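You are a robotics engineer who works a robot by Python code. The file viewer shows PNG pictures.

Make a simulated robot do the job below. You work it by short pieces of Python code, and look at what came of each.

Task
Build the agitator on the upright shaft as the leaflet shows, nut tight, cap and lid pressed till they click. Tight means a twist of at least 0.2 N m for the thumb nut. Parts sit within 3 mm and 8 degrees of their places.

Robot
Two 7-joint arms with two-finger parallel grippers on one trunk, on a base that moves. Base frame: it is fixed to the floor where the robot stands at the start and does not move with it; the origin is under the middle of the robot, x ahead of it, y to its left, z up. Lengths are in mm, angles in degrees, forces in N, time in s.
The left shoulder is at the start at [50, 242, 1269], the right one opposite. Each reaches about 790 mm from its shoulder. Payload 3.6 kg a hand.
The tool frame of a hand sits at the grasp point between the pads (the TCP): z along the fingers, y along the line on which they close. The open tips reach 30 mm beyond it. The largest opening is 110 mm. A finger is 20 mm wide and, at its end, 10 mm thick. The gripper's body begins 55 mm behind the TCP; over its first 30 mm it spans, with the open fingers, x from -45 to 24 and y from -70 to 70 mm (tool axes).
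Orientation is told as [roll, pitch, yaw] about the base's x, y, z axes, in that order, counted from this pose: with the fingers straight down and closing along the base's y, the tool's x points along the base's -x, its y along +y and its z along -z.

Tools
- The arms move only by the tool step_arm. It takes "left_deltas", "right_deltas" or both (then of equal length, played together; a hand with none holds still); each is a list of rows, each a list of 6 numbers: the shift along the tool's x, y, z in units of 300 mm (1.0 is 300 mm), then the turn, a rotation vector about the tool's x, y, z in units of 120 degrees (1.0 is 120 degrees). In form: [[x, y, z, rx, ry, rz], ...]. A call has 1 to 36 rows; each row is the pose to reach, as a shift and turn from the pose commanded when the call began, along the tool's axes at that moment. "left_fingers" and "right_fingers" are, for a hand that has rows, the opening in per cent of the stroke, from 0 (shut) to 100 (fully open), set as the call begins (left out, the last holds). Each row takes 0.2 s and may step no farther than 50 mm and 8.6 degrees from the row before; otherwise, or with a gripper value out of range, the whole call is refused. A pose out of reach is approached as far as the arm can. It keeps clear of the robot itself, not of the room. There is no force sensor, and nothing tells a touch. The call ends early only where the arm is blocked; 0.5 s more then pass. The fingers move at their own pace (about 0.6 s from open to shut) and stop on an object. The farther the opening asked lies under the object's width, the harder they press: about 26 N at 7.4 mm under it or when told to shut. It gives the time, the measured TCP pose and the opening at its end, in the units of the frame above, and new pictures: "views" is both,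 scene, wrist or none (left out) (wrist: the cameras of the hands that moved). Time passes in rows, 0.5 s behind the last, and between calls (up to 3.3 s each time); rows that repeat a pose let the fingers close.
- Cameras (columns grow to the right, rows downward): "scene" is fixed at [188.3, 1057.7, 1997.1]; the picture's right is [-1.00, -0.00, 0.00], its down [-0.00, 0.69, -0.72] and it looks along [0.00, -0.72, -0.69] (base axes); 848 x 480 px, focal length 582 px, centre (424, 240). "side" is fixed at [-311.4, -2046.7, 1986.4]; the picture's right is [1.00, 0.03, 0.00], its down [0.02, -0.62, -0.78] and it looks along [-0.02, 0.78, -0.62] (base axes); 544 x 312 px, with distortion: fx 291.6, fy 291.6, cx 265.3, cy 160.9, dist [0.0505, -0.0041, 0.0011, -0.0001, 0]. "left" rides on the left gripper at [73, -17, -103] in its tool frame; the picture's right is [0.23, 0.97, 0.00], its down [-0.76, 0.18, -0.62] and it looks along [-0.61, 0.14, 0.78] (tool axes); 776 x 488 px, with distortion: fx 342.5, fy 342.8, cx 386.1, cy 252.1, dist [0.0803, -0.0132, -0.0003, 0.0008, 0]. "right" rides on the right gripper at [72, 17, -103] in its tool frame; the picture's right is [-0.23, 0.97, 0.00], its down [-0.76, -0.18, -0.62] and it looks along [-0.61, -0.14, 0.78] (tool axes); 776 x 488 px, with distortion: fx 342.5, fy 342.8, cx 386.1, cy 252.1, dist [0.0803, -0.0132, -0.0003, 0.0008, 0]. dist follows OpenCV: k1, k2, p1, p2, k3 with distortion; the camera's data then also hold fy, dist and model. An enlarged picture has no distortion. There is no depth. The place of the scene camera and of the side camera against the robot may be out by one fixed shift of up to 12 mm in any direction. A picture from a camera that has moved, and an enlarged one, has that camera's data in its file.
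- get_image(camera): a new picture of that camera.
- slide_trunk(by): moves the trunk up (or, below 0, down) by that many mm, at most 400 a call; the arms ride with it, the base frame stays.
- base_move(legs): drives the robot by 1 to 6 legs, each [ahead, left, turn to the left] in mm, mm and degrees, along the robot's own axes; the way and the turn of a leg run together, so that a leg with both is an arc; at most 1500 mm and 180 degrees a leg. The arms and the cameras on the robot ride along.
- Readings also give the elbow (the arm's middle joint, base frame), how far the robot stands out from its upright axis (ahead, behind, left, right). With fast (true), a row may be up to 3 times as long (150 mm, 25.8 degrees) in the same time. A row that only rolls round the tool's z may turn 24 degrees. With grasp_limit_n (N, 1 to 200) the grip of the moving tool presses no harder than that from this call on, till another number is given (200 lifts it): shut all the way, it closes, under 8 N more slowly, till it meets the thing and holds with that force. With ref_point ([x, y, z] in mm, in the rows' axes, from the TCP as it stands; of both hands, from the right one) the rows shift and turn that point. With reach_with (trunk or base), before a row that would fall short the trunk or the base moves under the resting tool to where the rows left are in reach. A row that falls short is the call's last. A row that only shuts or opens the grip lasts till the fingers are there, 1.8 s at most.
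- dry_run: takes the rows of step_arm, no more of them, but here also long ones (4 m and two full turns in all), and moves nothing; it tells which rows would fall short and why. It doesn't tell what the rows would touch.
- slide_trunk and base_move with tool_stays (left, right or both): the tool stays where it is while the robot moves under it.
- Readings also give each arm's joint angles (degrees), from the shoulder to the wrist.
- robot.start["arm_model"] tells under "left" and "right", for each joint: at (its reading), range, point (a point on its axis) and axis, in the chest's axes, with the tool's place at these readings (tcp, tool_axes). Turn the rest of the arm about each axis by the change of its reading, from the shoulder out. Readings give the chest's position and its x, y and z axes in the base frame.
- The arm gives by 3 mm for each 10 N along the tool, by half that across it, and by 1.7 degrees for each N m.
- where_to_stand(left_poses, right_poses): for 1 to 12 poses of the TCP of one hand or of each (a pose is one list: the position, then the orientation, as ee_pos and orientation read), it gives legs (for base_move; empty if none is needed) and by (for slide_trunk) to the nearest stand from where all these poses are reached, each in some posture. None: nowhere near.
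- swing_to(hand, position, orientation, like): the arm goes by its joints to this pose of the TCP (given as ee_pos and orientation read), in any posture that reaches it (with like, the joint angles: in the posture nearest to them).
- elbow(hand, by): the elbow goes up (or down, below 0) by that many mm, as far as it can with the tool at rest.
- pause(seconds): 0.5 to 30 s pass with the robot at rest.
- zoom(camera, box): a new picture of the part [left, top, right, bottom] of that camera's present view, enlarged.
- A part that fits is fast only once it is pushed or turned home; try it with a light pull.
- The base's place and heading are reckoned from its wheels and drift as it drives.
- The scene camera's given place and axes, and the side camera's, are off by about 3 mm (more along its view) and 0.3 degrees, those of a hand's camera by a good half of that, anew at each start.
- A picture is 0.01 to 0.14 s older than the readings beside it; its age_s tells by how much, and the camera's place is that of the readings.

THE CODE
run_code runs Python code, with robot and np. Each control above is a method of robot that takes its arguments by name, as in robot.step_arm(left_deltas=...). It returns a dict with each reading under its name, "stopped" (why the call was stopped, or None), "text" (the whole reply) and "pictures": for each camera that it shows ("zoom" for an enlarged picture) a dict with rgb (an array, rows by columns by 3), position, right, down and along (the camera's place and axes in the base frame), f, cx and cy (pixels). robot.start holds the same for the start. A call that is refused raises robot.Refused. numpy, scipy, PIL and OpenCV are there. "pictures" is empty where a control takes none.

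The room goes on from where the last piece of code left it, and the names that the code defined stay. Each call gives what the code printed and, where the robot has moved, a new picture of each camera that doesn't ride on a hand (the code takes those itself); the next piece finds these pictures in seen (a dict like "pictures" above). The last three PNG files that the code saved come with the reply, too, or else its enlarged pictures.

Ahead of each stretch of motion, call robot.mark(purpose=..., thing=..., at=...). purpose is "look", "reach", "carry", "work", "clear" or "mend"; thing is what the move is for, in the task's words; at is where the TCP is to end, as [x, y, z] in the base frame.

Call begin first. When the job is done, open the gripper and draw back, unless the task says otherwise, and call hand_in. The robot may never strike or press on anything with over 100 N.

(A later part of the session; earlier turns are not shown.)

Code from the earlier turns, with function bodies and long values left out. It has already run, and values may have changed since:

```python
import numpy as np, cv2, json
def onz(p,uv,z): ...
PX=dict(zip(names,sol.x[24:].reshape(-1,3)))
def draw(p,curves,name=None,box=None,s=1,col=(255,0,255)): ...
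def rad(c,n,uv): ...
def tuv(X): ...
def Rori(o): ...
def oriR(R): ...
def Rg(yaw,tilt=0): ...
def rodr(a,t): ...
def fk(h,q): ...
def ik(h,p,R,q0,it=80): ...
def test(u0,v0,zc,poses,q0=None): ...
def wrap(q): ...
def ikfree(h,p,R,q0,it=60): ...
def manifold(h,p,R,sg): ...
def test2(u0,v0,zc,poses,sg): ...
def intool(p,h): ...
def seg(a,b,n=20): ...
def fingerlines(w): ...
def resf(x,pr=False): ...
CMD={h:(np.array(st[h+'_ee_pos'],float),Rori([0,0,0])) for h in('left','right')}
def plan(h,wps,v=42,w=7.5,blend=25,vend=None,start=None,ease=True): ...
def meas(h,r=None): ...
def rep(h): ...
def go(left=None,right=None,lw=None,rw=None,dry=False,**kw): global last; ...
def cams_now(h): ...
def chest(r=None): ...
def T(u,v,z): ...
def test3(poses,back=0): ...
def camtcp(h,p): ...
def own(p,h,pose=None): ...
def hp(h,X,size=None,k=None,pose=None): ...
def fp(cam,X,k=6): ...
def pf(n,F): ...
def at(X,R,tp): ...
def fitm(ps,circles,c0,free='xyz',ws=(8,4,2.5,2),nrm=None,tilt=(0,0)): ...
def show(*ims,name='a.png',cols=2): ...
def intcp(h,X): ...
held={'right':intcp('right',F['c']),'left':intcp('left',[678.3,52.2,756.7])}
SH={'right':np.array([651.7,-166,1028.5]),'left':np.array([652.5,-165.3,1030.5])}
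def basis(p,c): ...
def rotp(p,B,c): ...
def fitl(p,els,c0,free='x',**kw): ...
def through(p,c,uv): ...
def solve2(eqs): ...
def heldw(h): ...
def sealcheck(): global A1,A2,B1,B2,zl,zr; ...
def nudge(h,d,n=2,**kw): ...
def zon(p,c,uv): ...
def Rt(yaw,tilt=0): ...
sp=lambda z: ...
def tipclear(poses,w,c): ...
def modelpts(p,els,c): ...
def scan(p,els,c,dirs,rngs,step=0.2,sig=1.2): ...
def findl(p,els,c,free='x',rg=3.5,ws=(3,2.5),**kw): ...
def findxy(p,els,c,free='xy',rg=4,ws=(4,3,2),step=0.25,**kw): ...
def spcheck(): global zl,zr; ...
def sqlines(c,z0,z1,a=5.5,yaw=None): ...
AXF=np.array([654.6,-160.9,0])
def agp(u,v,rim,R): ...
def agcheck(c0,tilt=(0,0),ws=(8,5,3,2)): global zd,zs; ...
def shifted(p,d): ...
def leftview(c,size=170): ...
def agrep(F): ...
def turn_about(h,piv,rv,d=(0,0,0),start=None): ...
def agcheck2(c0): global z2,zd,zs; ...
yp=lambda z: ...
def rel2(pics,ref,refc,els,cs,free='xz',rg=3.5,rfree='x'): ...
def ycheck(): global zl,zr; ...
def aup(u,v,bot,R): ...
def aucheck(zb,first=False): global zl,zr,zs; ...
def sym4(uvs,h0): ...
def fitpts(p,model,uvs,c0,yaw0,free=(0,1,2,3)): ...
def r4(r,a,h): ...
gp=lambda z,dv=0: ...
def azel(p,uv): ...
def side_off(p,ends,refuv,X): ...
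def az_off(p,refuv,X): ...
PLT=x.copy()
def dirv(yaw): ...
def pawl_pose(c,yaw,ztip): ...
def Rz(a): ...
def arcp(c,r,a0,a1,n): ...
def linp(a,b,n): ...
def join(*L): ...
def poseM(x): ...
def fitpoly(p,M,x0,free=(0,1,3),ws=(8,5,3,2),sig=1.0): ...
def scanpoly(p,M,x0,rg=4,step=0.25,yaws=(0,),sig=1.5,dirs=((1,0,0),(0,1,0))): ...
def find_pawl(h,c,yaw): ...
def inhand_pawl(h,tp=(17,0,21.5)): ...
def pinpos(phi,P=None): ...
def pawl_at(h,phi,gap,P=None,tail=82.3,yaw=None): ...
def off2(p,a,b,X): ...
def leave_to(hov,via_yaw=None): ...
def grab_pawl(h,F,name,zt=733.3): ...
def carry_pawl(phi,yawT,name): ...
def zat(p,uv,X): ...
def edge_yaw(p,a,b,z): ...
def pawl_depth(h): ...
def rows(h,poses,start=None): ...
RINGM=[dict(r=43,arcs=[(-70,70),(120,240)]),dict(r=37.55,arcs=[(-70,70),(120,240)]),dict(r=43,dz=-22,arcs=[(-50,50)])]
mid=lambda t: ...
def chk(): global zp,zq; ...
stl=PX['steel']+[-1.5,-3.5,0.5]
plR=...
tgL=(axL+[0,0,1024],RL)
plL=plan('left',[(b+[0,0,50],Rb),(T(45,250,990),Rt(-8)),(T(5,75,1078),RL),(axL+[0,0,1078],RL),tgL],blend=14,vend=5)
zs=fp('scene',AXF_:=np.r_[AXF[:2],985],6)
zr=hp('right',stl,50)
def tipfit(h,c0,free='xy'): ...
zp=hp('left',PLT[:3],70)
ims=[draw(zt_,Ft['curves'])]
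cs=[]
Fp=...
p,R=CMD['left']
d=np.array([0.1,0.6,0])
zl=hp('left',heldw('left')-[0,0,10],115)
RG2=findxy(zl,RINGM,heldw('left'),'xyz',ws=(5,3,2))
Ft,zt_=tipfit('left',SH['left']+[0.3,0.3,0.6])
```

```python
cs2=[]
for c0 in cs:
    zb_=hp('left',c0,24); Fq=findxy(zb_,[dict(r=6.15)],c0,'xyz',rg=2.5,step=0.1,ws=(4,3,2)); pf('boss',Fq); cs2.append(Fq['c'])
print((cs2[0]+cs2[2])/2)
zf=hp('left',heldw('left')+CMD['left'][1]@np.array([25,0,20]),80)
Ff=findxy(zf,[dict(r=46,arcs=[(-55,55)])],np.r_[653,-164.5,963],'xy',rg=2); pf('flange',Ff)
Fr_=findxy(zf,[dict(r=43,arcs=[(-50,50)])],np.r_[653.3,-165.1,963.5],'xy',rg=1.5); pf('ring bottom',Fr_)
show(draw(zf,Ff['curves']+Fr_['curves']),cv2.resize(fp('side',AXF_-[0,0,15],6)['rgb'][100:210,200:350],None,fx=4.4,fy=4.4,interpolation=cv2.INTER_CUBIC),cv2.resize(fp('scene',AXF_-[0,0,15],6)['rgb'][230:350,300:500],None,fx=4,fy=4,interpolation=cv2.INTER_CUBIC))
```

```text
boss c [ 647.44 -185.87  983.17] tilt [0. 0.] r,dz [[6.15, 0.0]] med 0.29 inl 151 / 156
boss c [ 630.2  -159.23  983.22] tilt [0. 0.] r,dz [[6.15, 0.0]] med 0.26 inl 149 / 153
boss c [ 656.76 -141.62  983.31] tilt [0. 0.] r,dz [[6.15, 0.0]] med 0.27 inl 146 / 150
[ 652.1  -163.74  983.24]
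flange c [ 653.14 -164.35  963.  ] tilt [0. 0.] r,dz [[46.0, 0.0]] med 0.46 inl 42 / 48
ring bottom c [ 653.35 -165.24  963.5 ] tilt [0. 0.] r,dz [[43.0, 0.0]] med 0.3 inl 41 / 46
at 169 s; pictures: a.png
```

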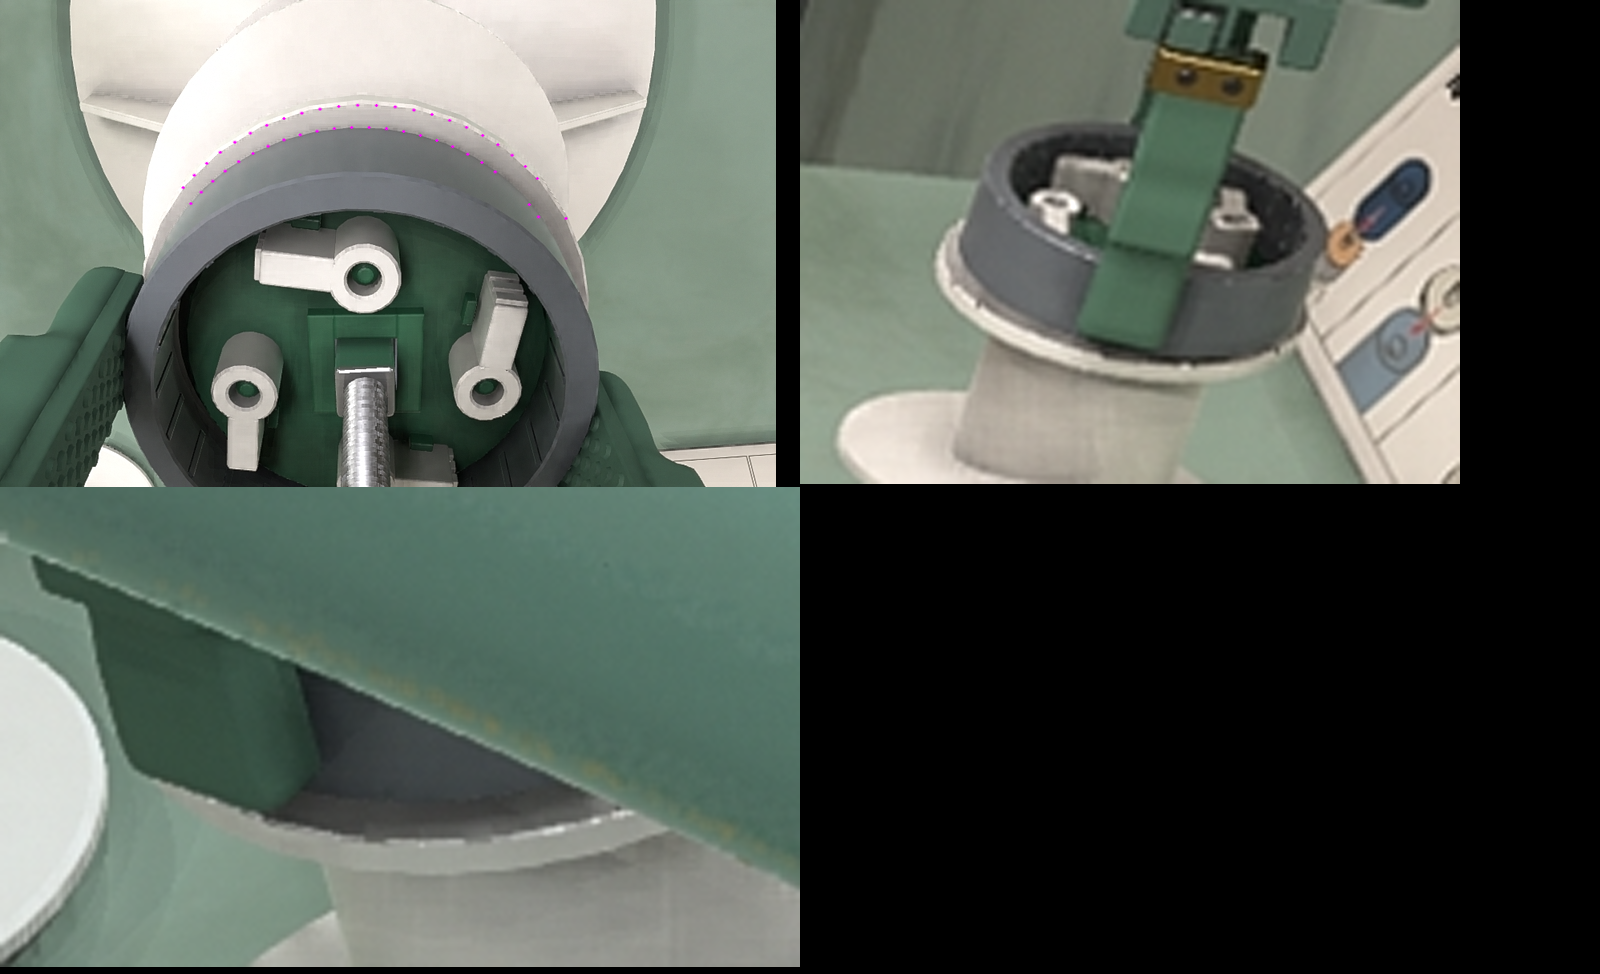

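```python
nudge('left',[-1.1,1.3,-0.8],2)
def bosses(h='left'):
    out=[]
    for c0 in cs2:
        zb_=hp(h,c0,24); Fq=findxy(zb_,[dict(r=6.15)],c0,'xyz',rg=2.5,step=0.1,ws=(4,3,2)); out.append(Fq['c'])
    return (out[0]+out[2])/2
zl=hp('left',heldw('left')-[0,0,10],115)
RG2=findxy(zl,RINGM,heldw('left'),'xyz',ws=(5,3,2)); print(RG2['c'],intcp('left',RG2['c']),bosses())
show(zl['rgb'],hp('left',heldw('left')+CMD['left'][1]@np.array([25,0,20]),80)['rgb'])
```

```text
left t 169.6 pos [ 651.  -165.2  999.7] meas-cmd [-1.3 -1.3  0.3] rot [-0.13 -0.05  0.35] w 84.4 q [132, 9, -114, 96, 143, -83, 85] elb [609.0, 107.0, 1275.0]
[ 652.29 -163.78  984.59] [ 0.06  0.1  14.81] [ 651.94 -163.85  982.77]
at 170 s; pictures: scene, side, a.png
```

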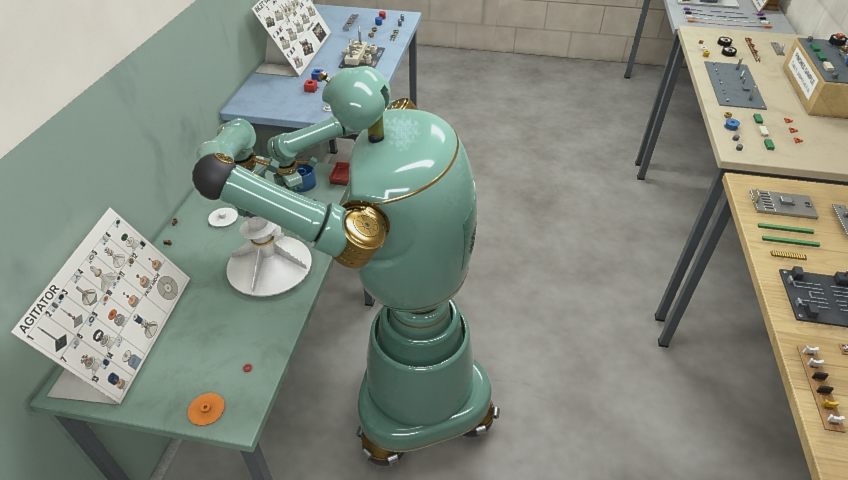

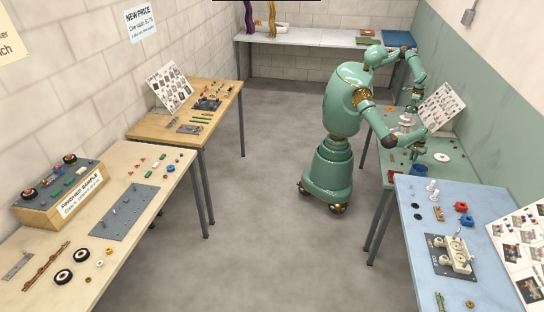

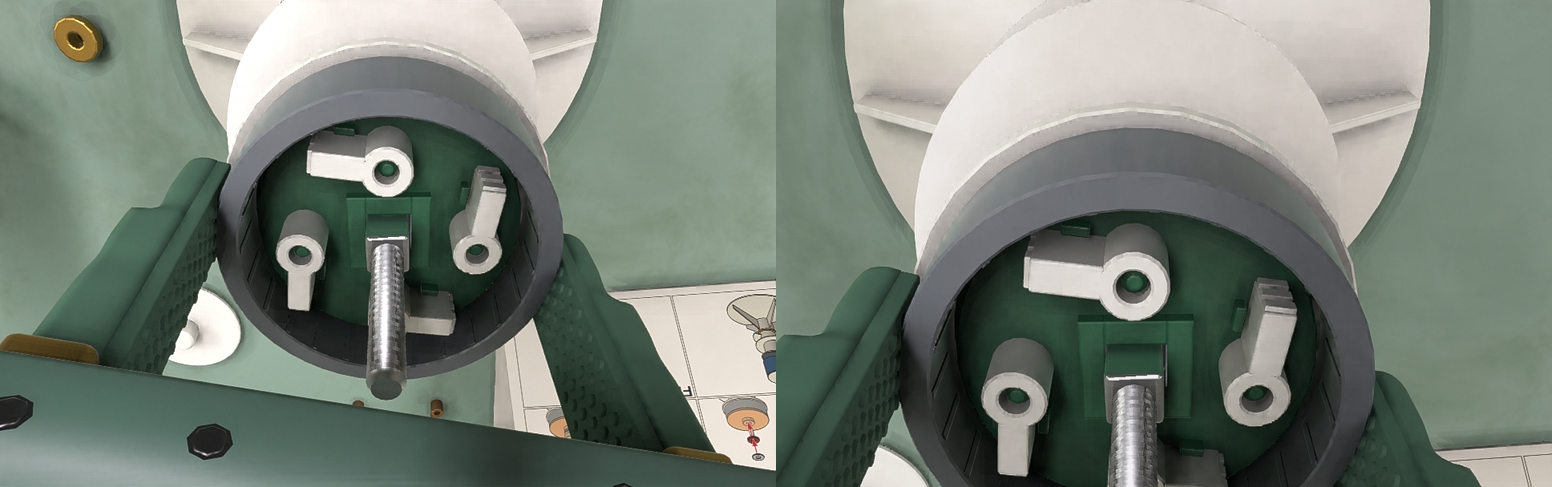

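```python
org=PX['orange']+[0.8,-5.3,0.3]; a,Ra=CMD['left']
hovL=(np.r_[org[:2],731+30+22],Rt(-15))
plL=[(a,Ra),(a,Ra)]+plan('left',[(a*[1,1,0]+[0,0,1072],Ra),(T(0,75,1072),Ra),(T(-18,340,920),Ra),(hovL[0]+[0,0,35],hovL[1]),hovL],blend=14,vend=6)
d=robot.dry_run(left_deltas=rows('left',plL+[(hovL[0]-[0,0,30],hovL[1])]))['text']; print(d,len(plL)); print([tuv(p).round().tolist() for p,R in plL])
if 'every row' in d:
    robot.mark(purpose='reach',thing='orange cover',at=hovL[0].tolist()); go(left=plL,lw=98); held.pop('left')
    zl=hp('left',org,110); zs=fp('scene',AXF_,6)
    show(zl['rgb'],zs['rgb'],hp('left',org,36)['rgb'],hp('right',stl,40)['rgb'])
```

```text
every row is in reach 22
[[-1.0, -3.0, 999.0], [-1.0, -3.0, 999.0], [-1.0, -3.0, 1015.0], [-1.0, -3.0, 1047.0], [-1.0, 16.0, 1072.0], [-0.0, 56.0, 1072.0], [-1.0, 93.0, 1061.0], [-4.0, 128.0, 1042.0], [-6.0, 162.0, 1022.0], [-8.0, 197.0, 1002.0], [-11.0, 231.0, 982.0], [-13.0, 266.0, 963.0], [-15.0, 300.0, 943.0], [-18.0, 335.0, 923.0], [-19.0, 367.0, 900.0], [-21.0, 399.0, 876.0], [-22.0, 430.0, 852.0], [-24.0, 460.0, 830.0], [-24.0, 475.0, 812.0], [-24.0, 475.0, 798.0], [-24.0, 475.0, 789.0], [-24.0, 475.0, 783.0]]
left t 174.7 pos [714.4 310.4 782.9] meas-cmd [-2.9 -0.5 -0.1] rot [ 0.09 -0.04  0.15] w 98.4 q [107, 77, -125, 97, 107, -71, 25] elb [486.0, 412.0, 1118.0]
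at 175 s; pictures: scene, side, a.png
```

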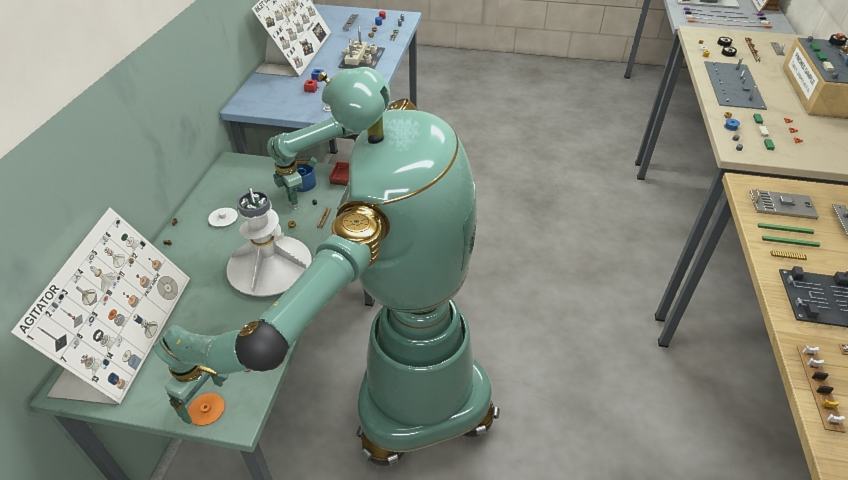

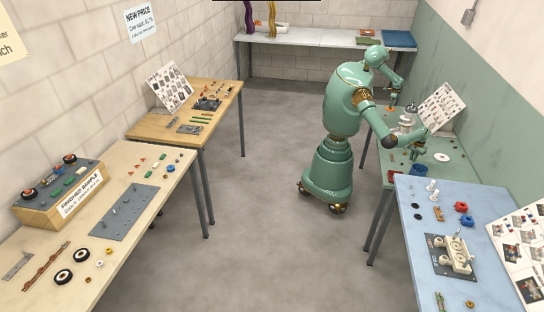

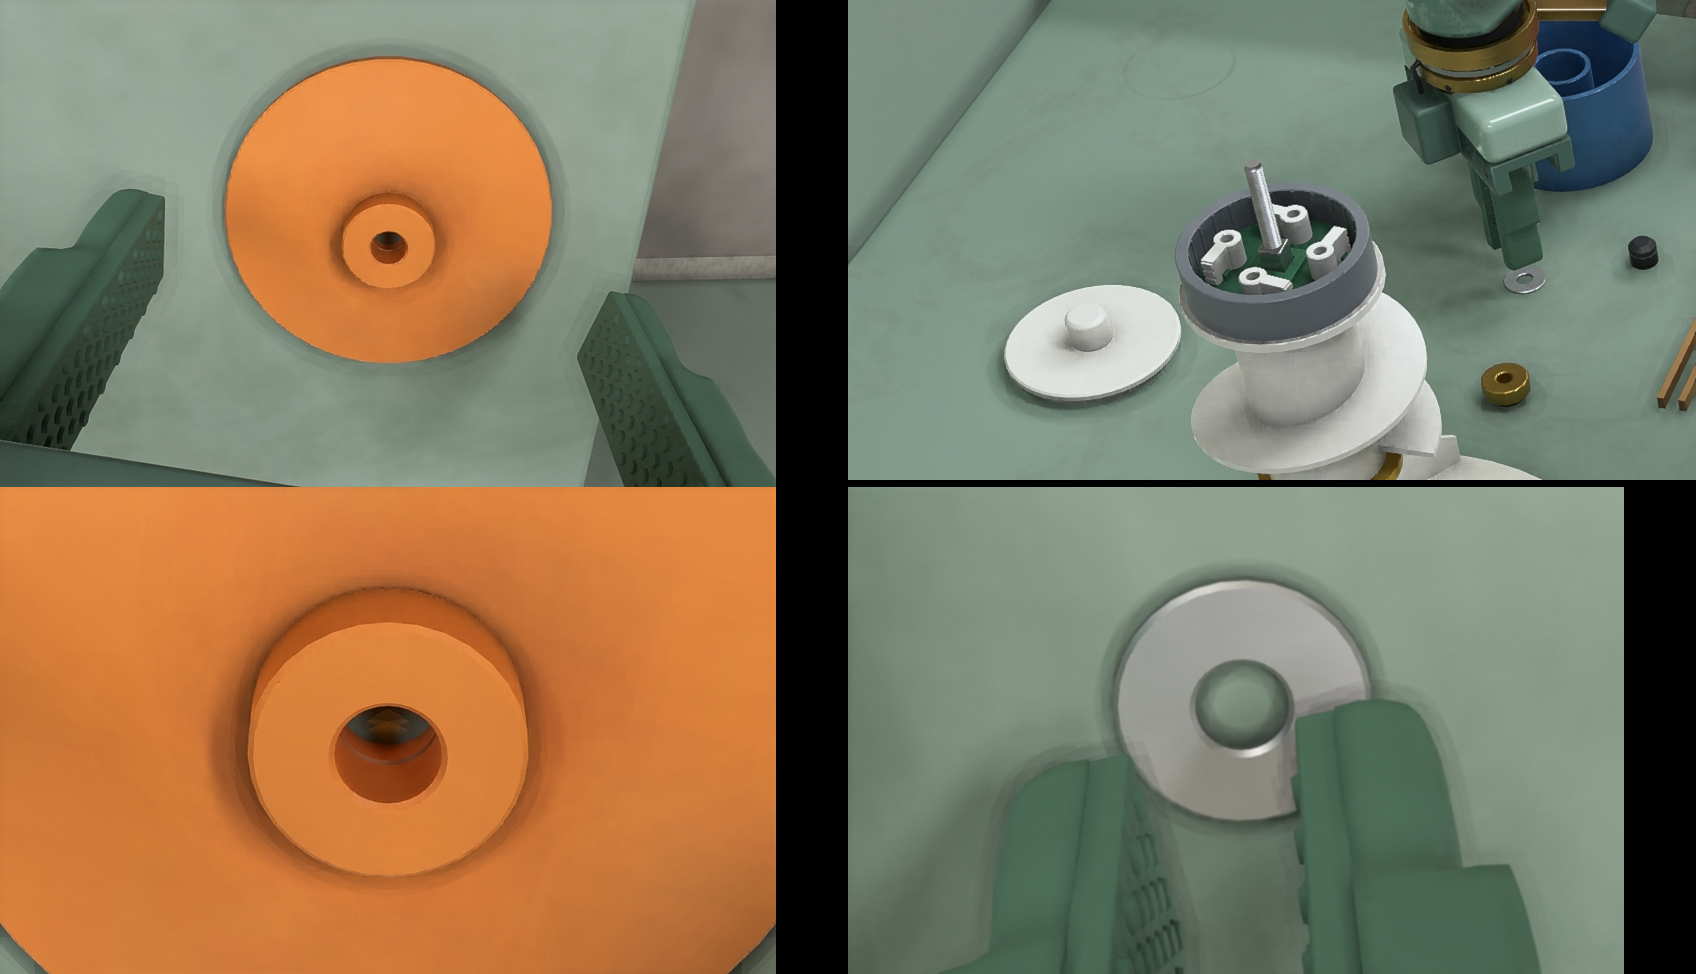

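```python
zl=hp('left',org,100)
O1=findxy(zl,[dict(r=43,dz=-8.5,arcs=[(90,270)],fz=1),dict(r=43,dz=-11.5,arcs=[(-50,50)],fz=1),dict(r=12,fr=1)],org,'xy',rg=5,ws=(4,3,2)); pf('orange',O1)
zh=hp('left',O1['c'],36)
O2=findxy(zh,[dict(r=12,arcs=[(80,280)]),dict(r=12,dz=-8,arcs=[(-70,70)],fz=1),dict(r=4.6,dz=-0.4,fr=1),dict(r=12,side=(-7,-1))],O1['c'],'xyz',rg=2,step=0.1,ws=(4,3,2)); pf('hub',O2)
zr=hp('right',stl,40)
W1=findxy(zr,[dict(r=11.9,dz=-1.6,arcs=[(-70,70)],fz=1),dict(r=11.9,arcs=[(150,200),(-130,-80)]),dict(r=4.5,dz=-0.3,arcs=[(100,260)],fr=1)],stl+[0,0,0.5],'xy',rg=3,step=0.1,ws=(4,3,2)); pf('steel',W1)
show(draw(zl,O1['curves']),draw(zh,O2['curves']),draw(zr,W1['curves']))
```

```text
orange c [719.43 310.36 731.15] tilt [0. 0.] r,dz [[43.0, -8.28], [43.0, -6.73], [11.87, 0.0]] med 0.25 inl 318 / 320
hub c [719.93 310.33 731.02] tilt [0. 0.] r,dz [[12.0, 0.0], [12.0, -8.1], [4.58, -0.4], [12.0, 0.0]] med 0.2 inl 330 / 356
steel c [ 622.31 -453.7   719.92] tilt [0. 0.] r,dz [[11.9, -0.83], [11.9, 0.0], [4.56, -0.3]] med 0.37 inl 131 / 142
at 175 s; pictures: a.png
```

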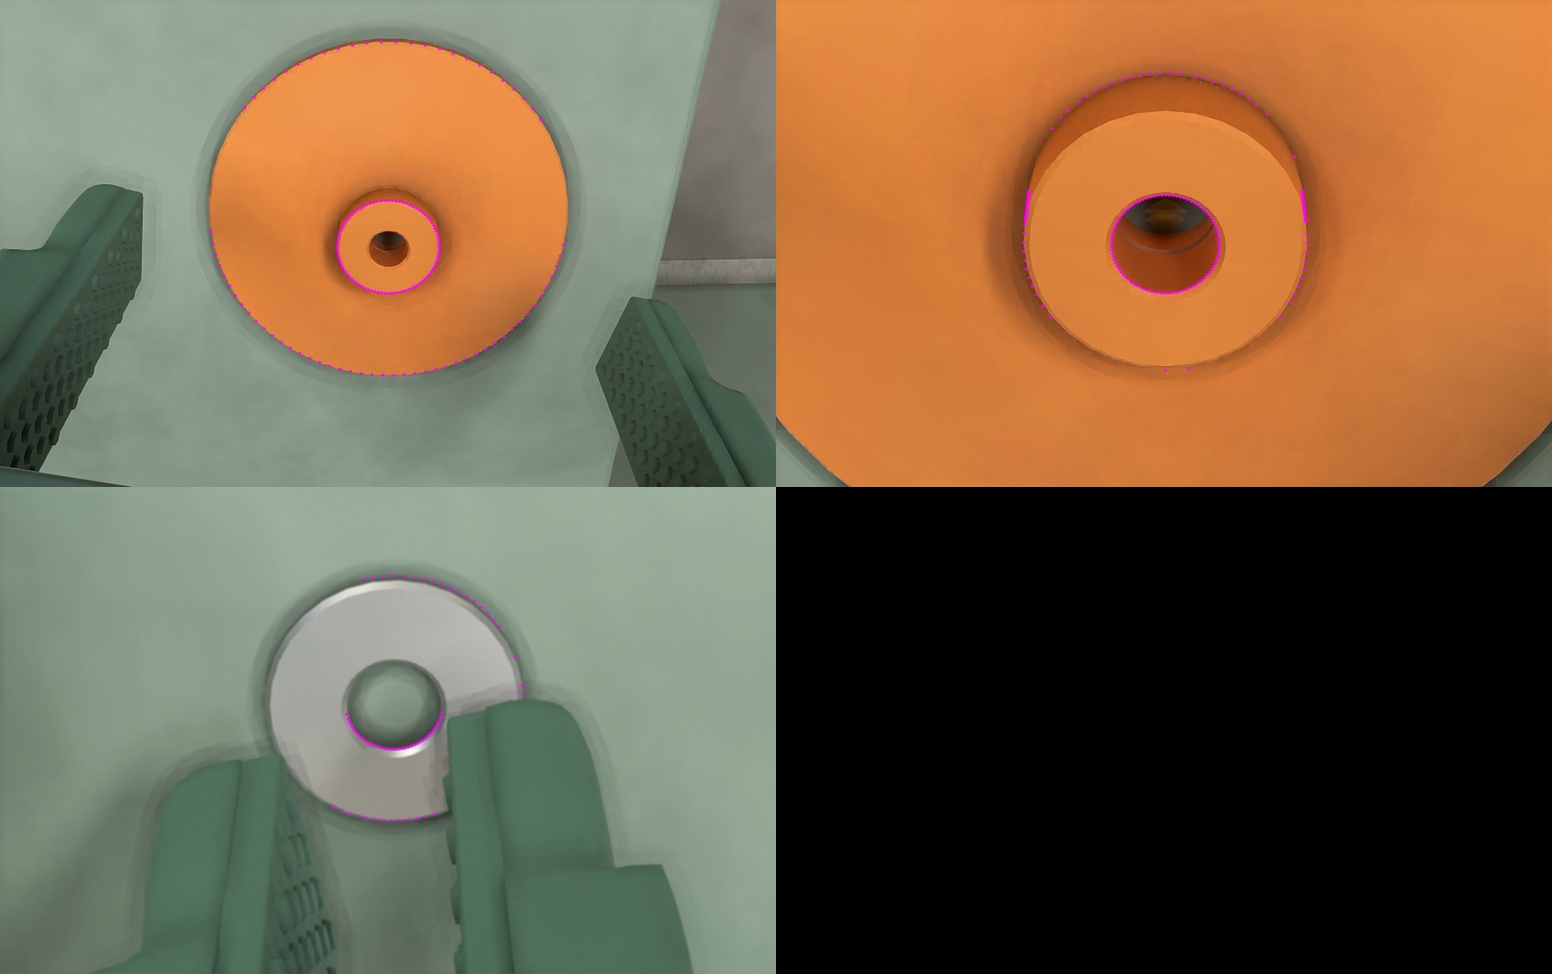

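```python
ORG=np.array([719.7,310.35,731.1]); gL=(np.r_[ORG[:2],724.4+30],CMD['left'][1])
STL=W1['c'].copy(); gR=(np.r_[STL[:2],718.2+30],CMD['right'][1])
pL=plan('left',[gL],v=7,vend=2); a=CMD['right'][0]
pR=[(np.r_[a[:2]+(gR[0][:2]-a[:2])*min(1,(i+1)/3),zz+30],gR[1]) for i,zz in enumerate([738.5,734.5,729.5,725,721.8,719.6,718.2])]
robot.mark(purpose='reach',thing='orange cover (left hand); steel washer (right hand)',at=gL[0].tolist())
go(left=pL,right=pR,lw=36,rw=33)
HUB=[dict(r=12,dz=-8.1,arcs=[(-70,70)]),dict(r=4.58,dz=-0.4),dict(r=43,dz=-8.3,arcs=[(-60,60)])]
zl=hp('left',ORG,100); O2=findxy(zl,HUB,ORG,'xyz',rg=3,step=0.2,ws=(4,3,2)); pf('hub',O2); print(intcp('left',O2['c']))
zr=hp('right',STL,40)
WM=[dict(r=11.9,dz=-0.83,arcs=[(-70,70)]),dict(r=11.9,arcs=[(150,200),(-130,-80)]),dict(r=4.56,dz=-0.3,arcs=[(100,260)])]
W2=findxy(zr,WM,STL,'xyz',rg=3,step=0.1,ws=(4,3,2)); pf('steel',W2); print(intcp('right',W2['c']))
show(draw(zl,O2['curves']),draw(zr,W2['curves']),fp('scene',STL,6)['rgb'],fp('scene',ORG,6)['rgb'])
```

```text
left t 177.4 pos [718.4 309.6 753.6] meas-cmd [-1.3 -0.8 -0.8] rot [0.   0.   0.15] w 38.7 q [96, 74, -119, 92, 105, -66, 24] elb [496.0, 407.0, 1105.0]
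right t 177.4 pos [ 619.  -453.9  749. ] meas-cmd [-3.3 -0.2  0.8] rot [-0.08 -0.06 -0.15] w 33.2 q [57, 50, -64, 98, 93, -102, 29] elb [366.0, -582.0, 979.0]
hub c [722.2  313.72 730.43] tilt [0. 0.] r,dz [[12.0, -8.1], [4.58, -0.4], [43.0, -8.3]] med 0.62 inl 81 / 100
[-0.8   4.12 23.97]
steel c [ 623.86 -452.69  716.94] tilt [0. 0.] r,dz [[11.9, -0.83], [11.9, 0.0], [4.56, -0.3]] med 0.44 inl 149 / 158
[-1.86 -0.04 31.26]
at 177 s; pictures: scene, side, a.png
```

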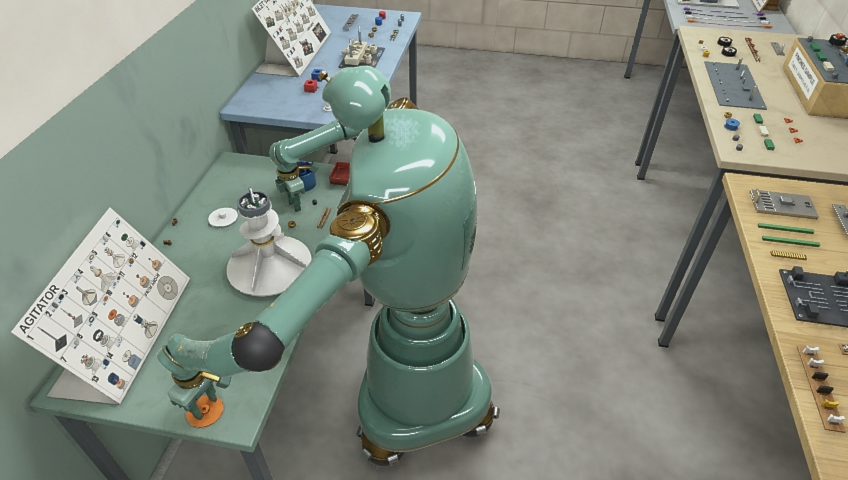

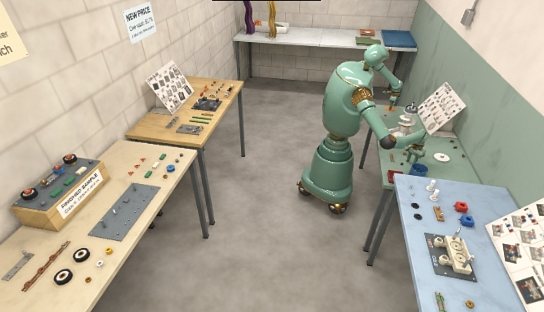

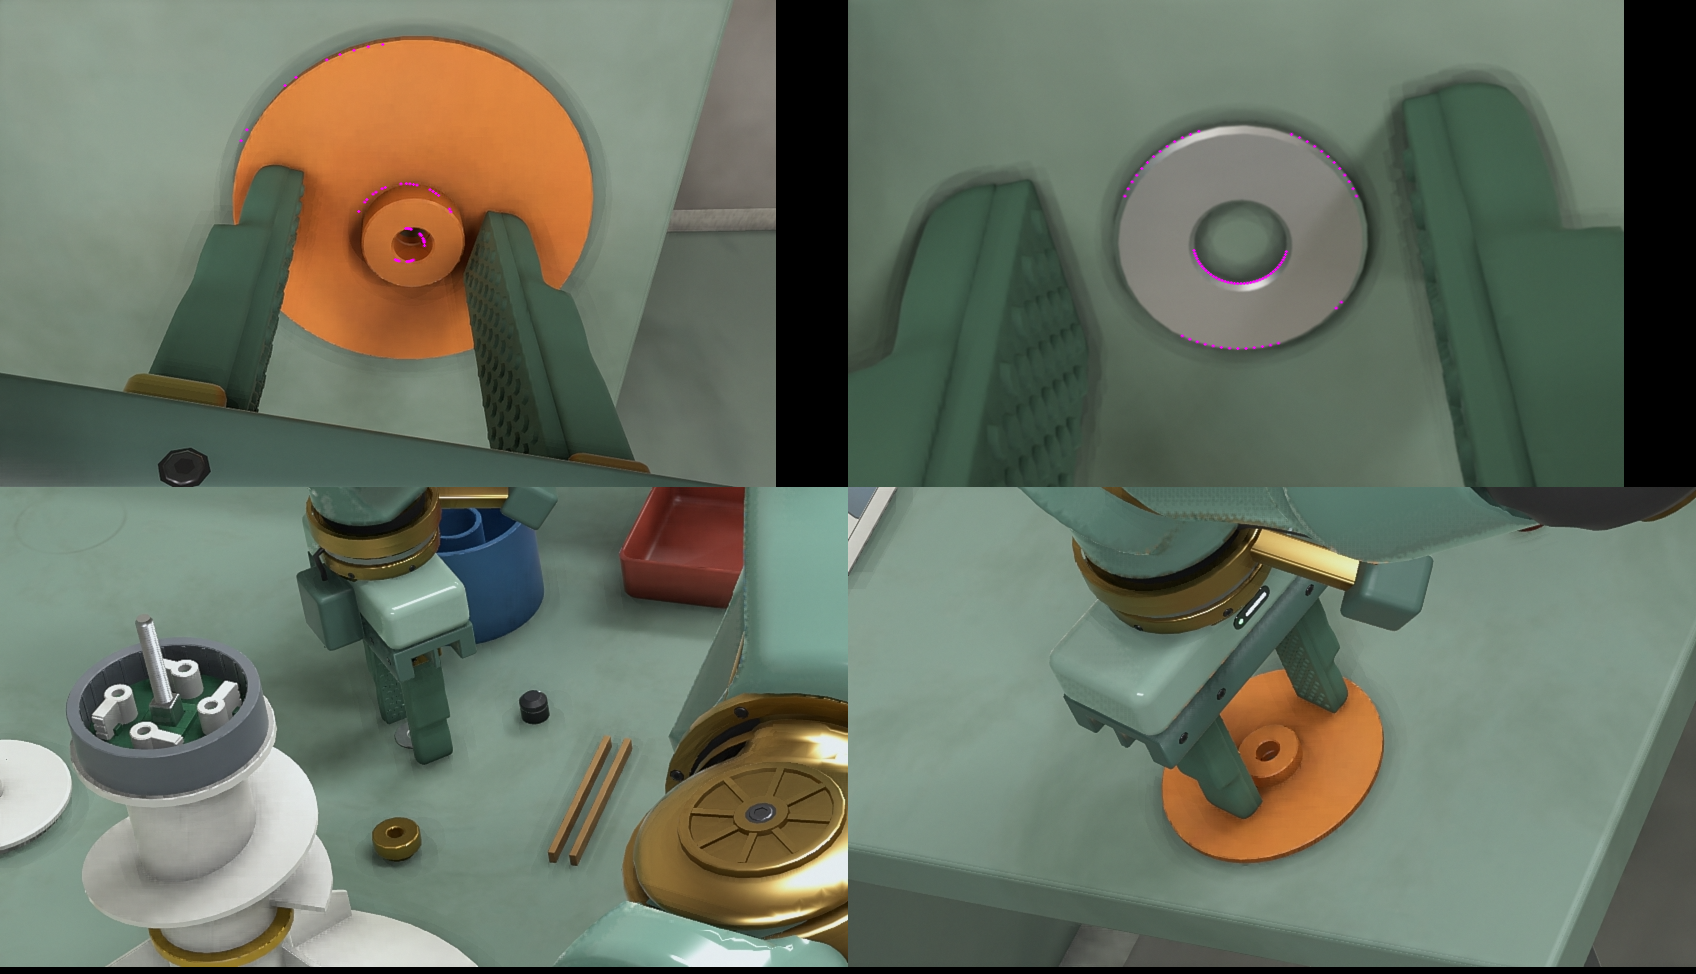

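```python
zl=hp('left',ORG,100); c0=onz(zl,(412,241),731.1)
HUB=[dict(r=12,dz=-8.1,arcs=[(-70,70)]),dict(r=4.58,dz=-0.4),dict(r=43,dz=-8.3,arcs=[(-75,75),(160,200)])]
O2=findxy(zl,HUB,c0,'xyz',rg=2,step=0.2,ws=(4,3,2)); pf('hub',O2); print(intcp('left',O2['c']))
zh=hp('left',O2['c'],36)
O3=findxy(zh,[dict(r=12,arcs=[(80,280)]),dict(r=12,dz=-8.1,arcs=[(-70,70)]),dict(r=4.58,dz=-0.4),dict(r=12,side=(-7,-1))],O2['c'],'xyz',rg=1,step=0.1,ws=(4,3,2)); pf('hub',O3); print(intcp('left',O3['c']))
zr=hp('right',STL,28)
show(draw(zl,O2['curves']),zh['rgb'],zr['rgb'],hp('right',STL+CMD['right'][1]@np.array([0,-16,0]),28)['rgb'])
```

```text
hub c [721.75 315.73 731.6 ] tilt [0. 0.] r,dz [[12.0, -8.1], [4.58, -0.4], [43.0, -8.3]] med 0.26 inl 285 / 316
[ 0.47  5.74 22.8 ]
hub c [721.9  315.74 731.6 ] tilt [0. 0.] r,dz [[12.0, 0.0], [12.0, -8.1], [4.58, -0.4], [12.0, 0.0]] med 0.28 inl 307 / 337
[ 0.34  5.81 22.8 ]
at 177 s; pictures: a.png
```

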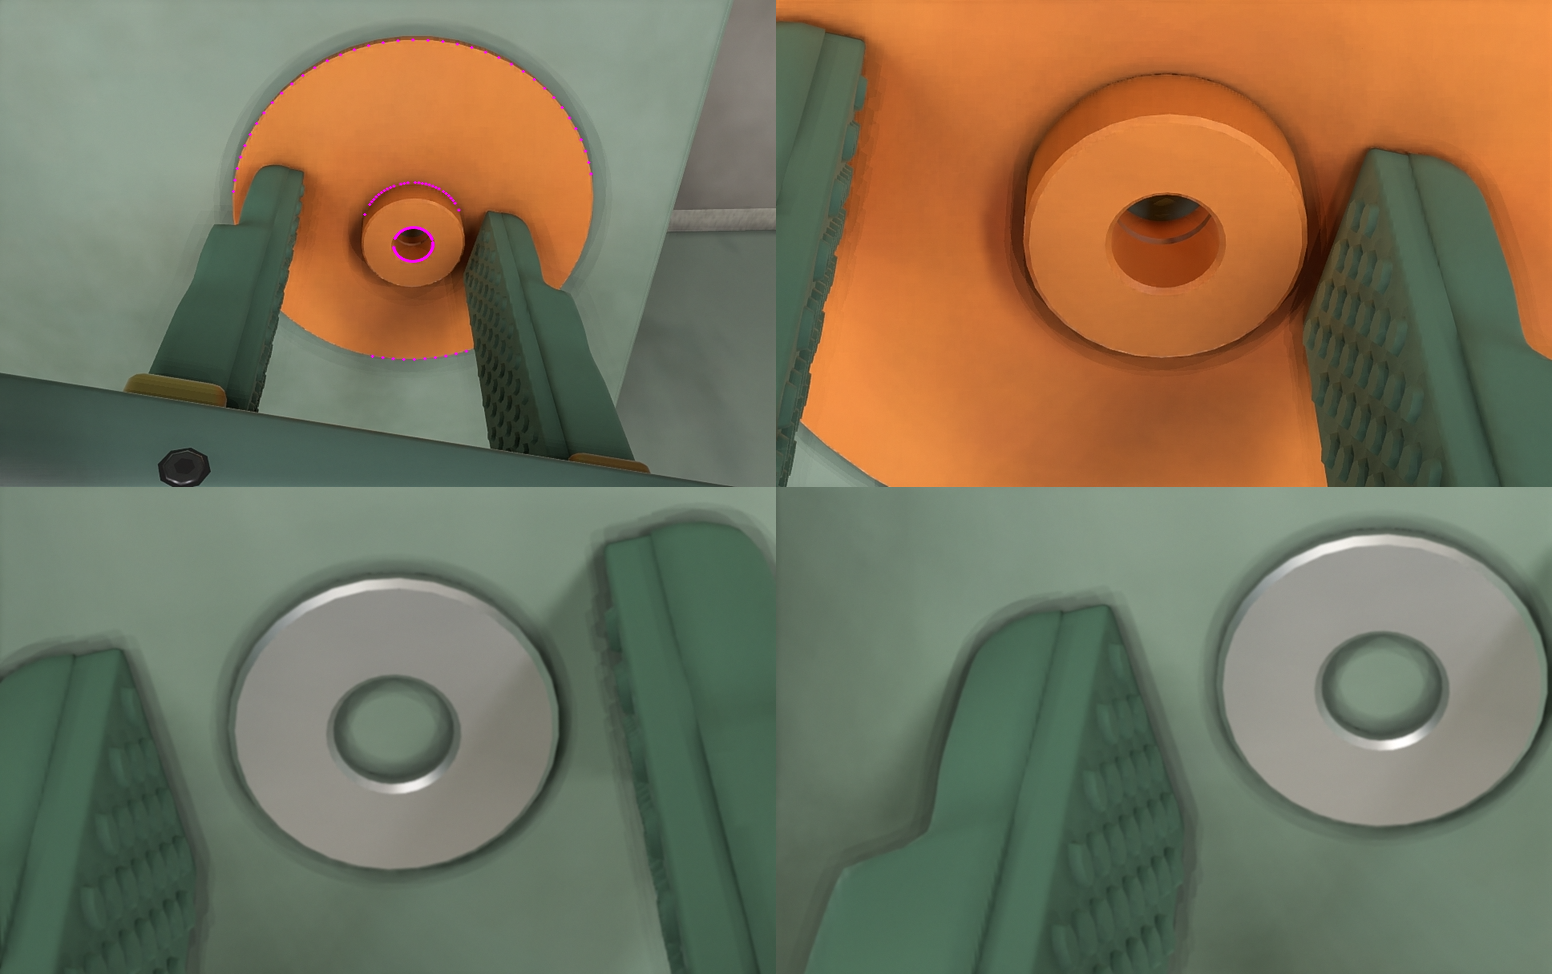

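```python
WM2=[dict(r=4.56,dz=-0.3,arcs=[(100,260)]),dict(r=11.9,arcs=[(100,260)])]
zr0=hp('right',STL,28); Wa=findxy(zr0,WM2,STL,'xy',rg=2,step=0.1,ws=(4,3,2)); ta=intcp('right',Wa['c']); print('before',ta)
p,R=CMD['left']; d=R@np.array([0.3,5.8,0])
pr_,Rr=CMD['right']
robot.mark(purpose='mend',thing='orange cover',at=(p+d+[0,0,1]).tolist())
go(left=[(p+d*0.2+[0,0,1.0],R),(p+d*0.7+[0,0,1.0],R),(p+d+[0,0,1.0],R)],right=[(pr_-[0,0,0.6],Rr),(pr_-[0,0,1.2],Rr)])
zr=hp('right',STL-[0,0,1.2],28); Wb=findxy(zr,WM2,STL-[0,0,1.2],'xy',rg=2,step=0.1,ws=(4,3,2)); print('after (same tool z)',intcp('right',Wb['c']))
zl=hp('left',O3['c'],100); O2=findxy(zl,HUB,O3['c'],'xyz',rg=3,step=0.2,ws=(4,3,2)); pf('hub',O2); print(intcp('left',O2['c']))
show(draw(zr0,Wa['curves']),draw(zr,Wb['curves']),draw(zl,O2['curves']))
```

```text
before [-0.1   0.36 28.28]
left t 178.3 pos [718.1 315.  754. ] meas-cmd [-3.8 -0.7 -1.4] rot [0.   0.   0.25] w 36.0 q [96, 74, -119, 91, 106, -66, 22] elb [499.0, 407.0, 1105.0]
right t 178.3 pos [ 619. -454.  749.] meas-cmd [-3.3 -0.3  2. ] rot [ 0.    0.   -0.15] w 33.1 q [57, 49, -64, 98, 93, -102, 29] elb [366.0, -582.0, 979.0]
after (same tool z) [-0.2   0.38 28.28]
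hub c [721.91 315.79 732.23] tilt [0. 0.] r,dz [[12.0, -8.1], [4.58, -0.4], [43.0, -8.3]] med 0.25 inl 276 / 298
[ 0.05  0.06 23.17]
at 178 s; pictures: scene, side, a.png
```

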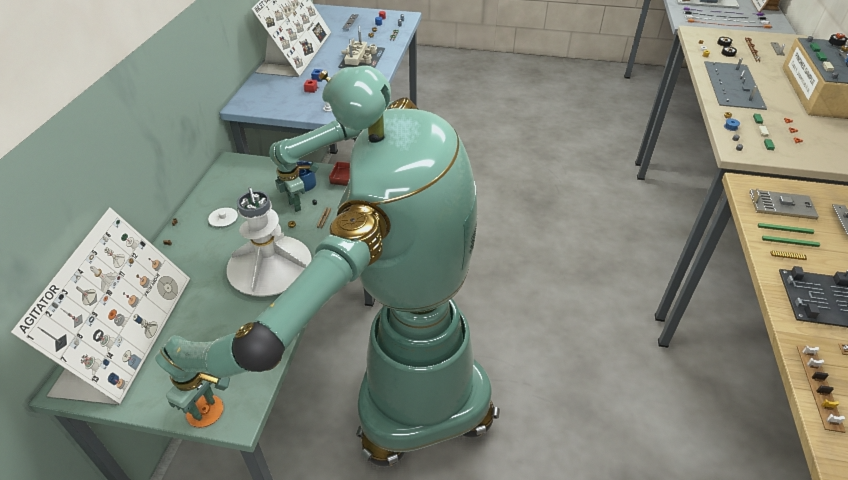

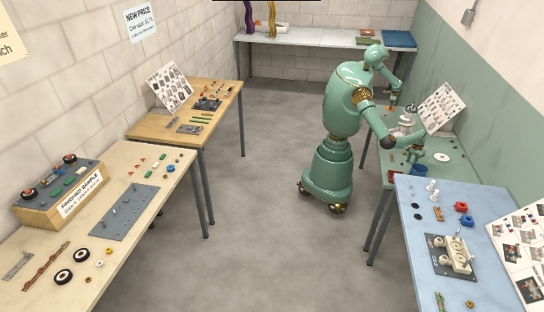

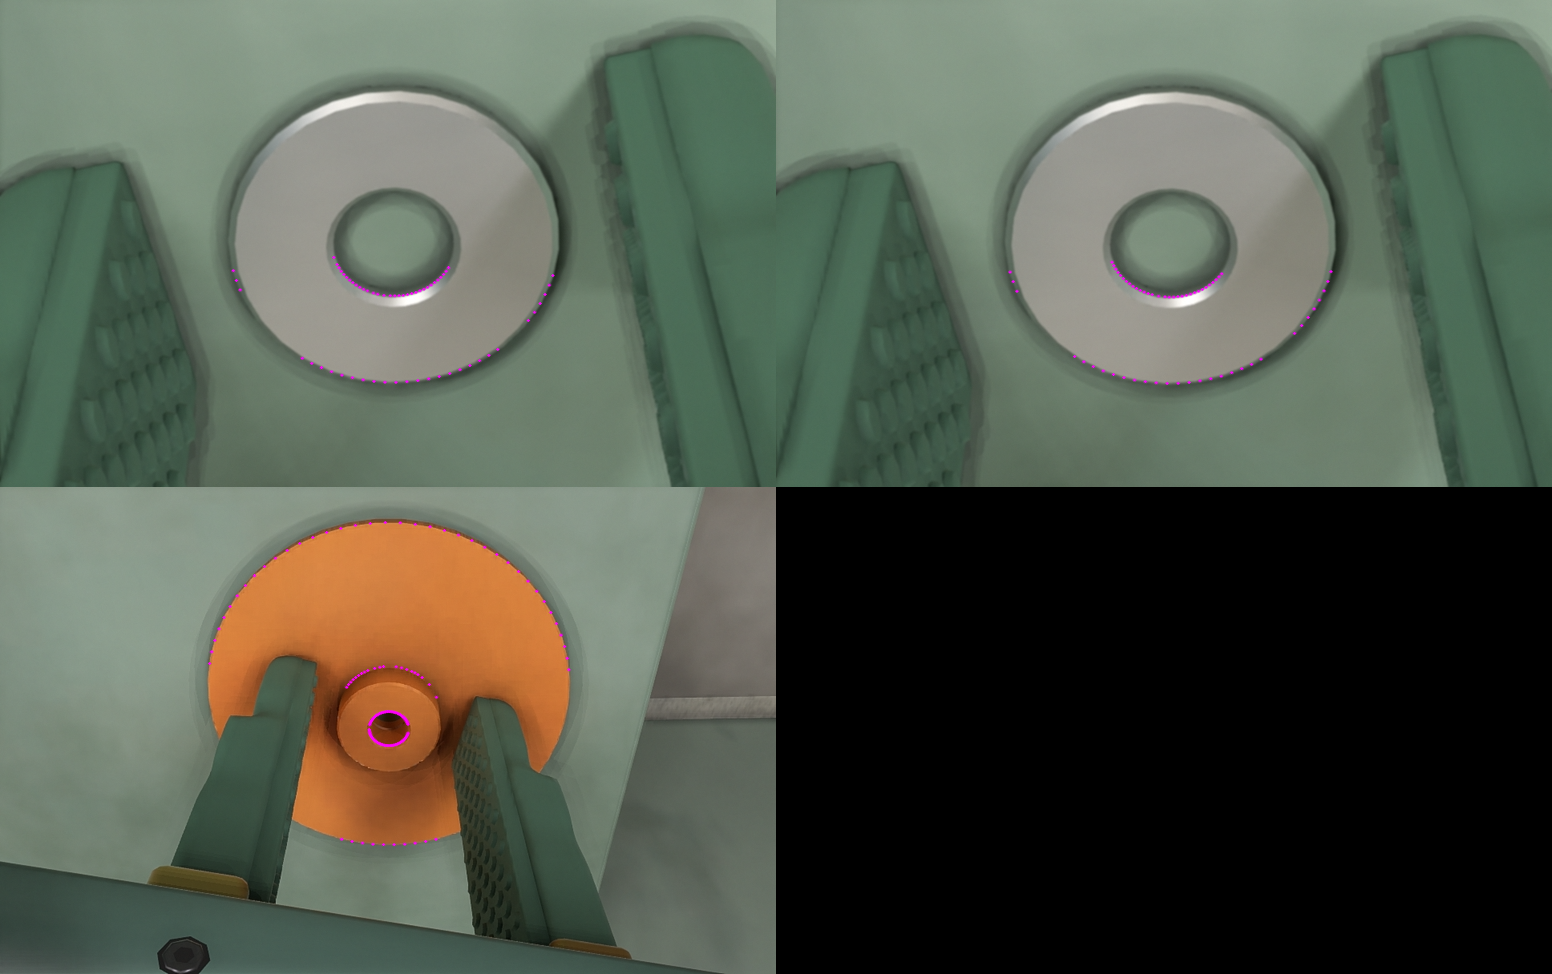

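```python
robot.mark(purpose='reach',thing='orange cover (left hand); steel washer (right hand)',at=CMD['left'][0].tolist())
pr_,Rr=CMD['right']
go(left=[CMD['left']]*4,right=[(pr_+[0,0,0.8],Rr)]*4,lw=0,rw=0,grasp_limit_n=15)
c=CMD['right'][0]+Rr@np.array([0,0,28.3])
zr=hp('right',c,40); Wb=findxy(zr,[dict(r=4.56,dz=-0.3,arcs=[(100,260)]),dict(r=11.9,arcs=[(150,200)]),dict(r=11.9,dz=-0.83,arcs=[(-50,50)])],c,'xy',rg=2,step=0.1,ws=(4,3,2)); print('washer',intcp('right',Wb['c']))
zl=hp('left',O2['c'],100); O2=findxy(zl,HUB,O2['c'],'xyz',rg=3,step=0.2,ws=(4,3,2)); pf('hub',O2); print(intcp('left',O2['c']))
held['left']=intcp('left',O2['c']); held['right']=intcp('right',Wb['c'])
show(draw(zr,Wb['curves']),draw(zl,O2['curves']))
```

```text
left t 180.7 pos [719.7 314.8 754.2] meas-cmd [-2.2 -0.9 -1.2] rot [0.04 0.09 0.25] w 23.3 q [96, 74, -118, 91, 106, -66, 22] elb [497.0, 407.0, 1103.0]
right t 180.7 pos [ 620.1 -454.8  751. ] meas-cmd [-2.2 -1.1  3.2] rot [-0.06  0.08 -0.15] w 22.2 q [57, 49, -64, 97, 93, -102, 29] elb [364.0, -583.0, 982.0]
washer [ 1.37  0.02 28.3 ]
hub c [722.28 315.48 732.22] tilt [0. 0.] r,dz [[12.0, -8.1], [4.58, -0.4], [43.0, -8.3]] med 0.24 inl 269 / 300
[-0.41 -0.06 23.18]
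at 181 s; pictures: scene, side, a.png
```

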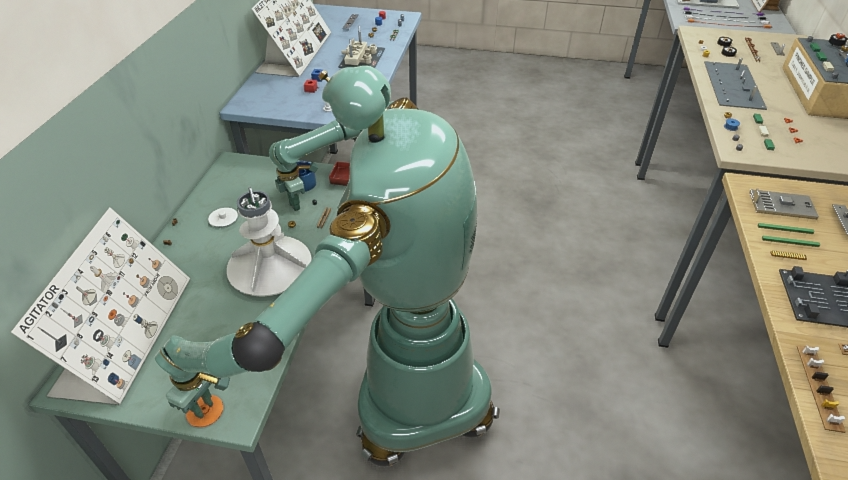

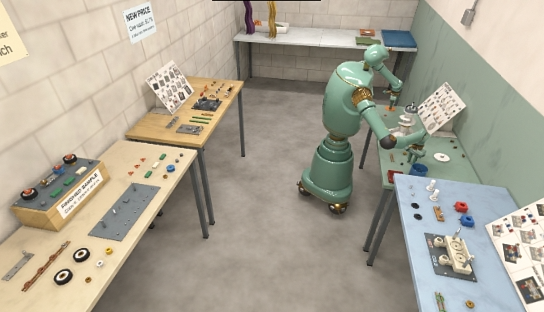

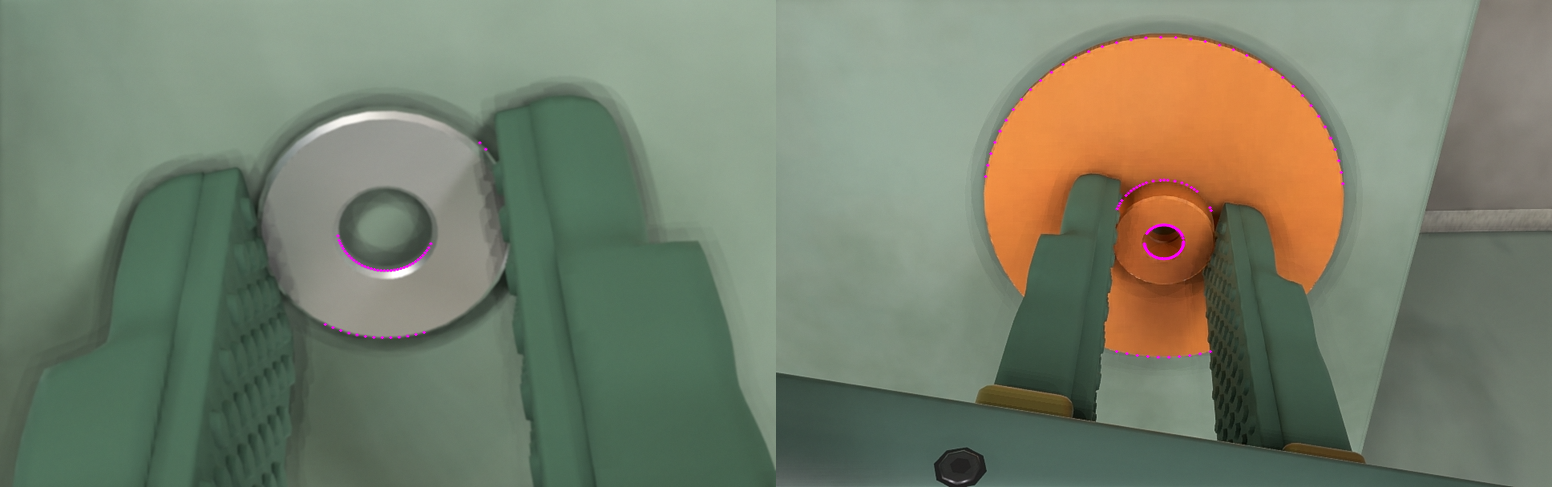

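```python
a,Ra=CMD['left']; axL=np.array([653.0,-165.0,0])
tgL=at(axL+[0,0,1029.8+3.5+11.4],Ra,held['left']); print(tgL[0])
plL=plan('left',[(a+[0,0,50],Ra),(T(-14,270,985),Ra),(T(0,85,1077),Ra),(tgL[0]*[1,1,0]+[0,0,1077],Ra),tgL],blend=12,vend=4)
d=robot.dry_run(left_deltas=rows('left',plL+[(tgL[0]-[0,0,48],Ra)]))['text']; print(d,len(plL)); print([tuv(p).round().tolist() for p,R in plL])
if 'every row' in d:
    robot.mark(purpose='carry',thing='orange cover',at=tgL[0].tolist()); go(left=plL)
    zl=hp('left',heldw('left'),100); O2=findxy(zl,HUB,heldw('left'),'xyz',rg=3,step=0.2,ws=(4,3,2)); pf('hub',O2); print(intcp('left',O2['c']))
    zn=hp('left',axL+[0,0,985]+Ra@np.array([22,0,0]),95)
    show(draw(zl,O2['curves']),zn['rgb'],fp('scene',AXF_+[0,0,30],6)['rgb'],fp('side',AXF_+[0,0,30],6)['rgb'])
```

```text
[ 652.65 -164.77 1067.88]
every row is in reach 20
[[-21.0, 481.0, 771.0], [-21.0, 480.0, 803.0], [-20.0, 451.0, 831.0], [-19.0, 421.0, 857.0], [-18.0, 390.0, 883.0], [-17.0, 360.0, 908.0], [-16.0, 330.0, 934.0], [-15.0, 299.0, 960.0], [-14.0, 268.0, 985.0], [-11.0, 233.0, 1004.0], [-8.0, 197.0, 1021.0], [-6.0, 161.0, 1039.0], [-3.0, 126.0, 1057.0], [-0.0, 90.0, 1074.0], [-0.0, 50.0, 1077.0], [-1.0, 26.0, 1077.0], [-1.0, 10.0, 1077.0], [-1.0, 0.0, 1076.0], [-1.0, -4.0, 1072.0], [-1.0, -4.0, 1068.0]]
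left t 185.1 pos [ 651.1 -165.6 1067.1] meas-cmd [-1.6 -0.8 -0.8] rot [0.04 0.09 0.35] w 23.3 q [133, 11, -105, 92, 151, -98, 90] elb [605.0, 118.0, 1282.0]
hub c [ 653.02 -165.02 1044.72] tilt [0. 0.] r,dz [[12.0, -8.1], [4.58, -0.4], [43.0, -8.3]] med 0.26 inl 262 / 291
[-0.44 -0.07 23.16]
at 185 s; pictures: scene, side, a.png
```

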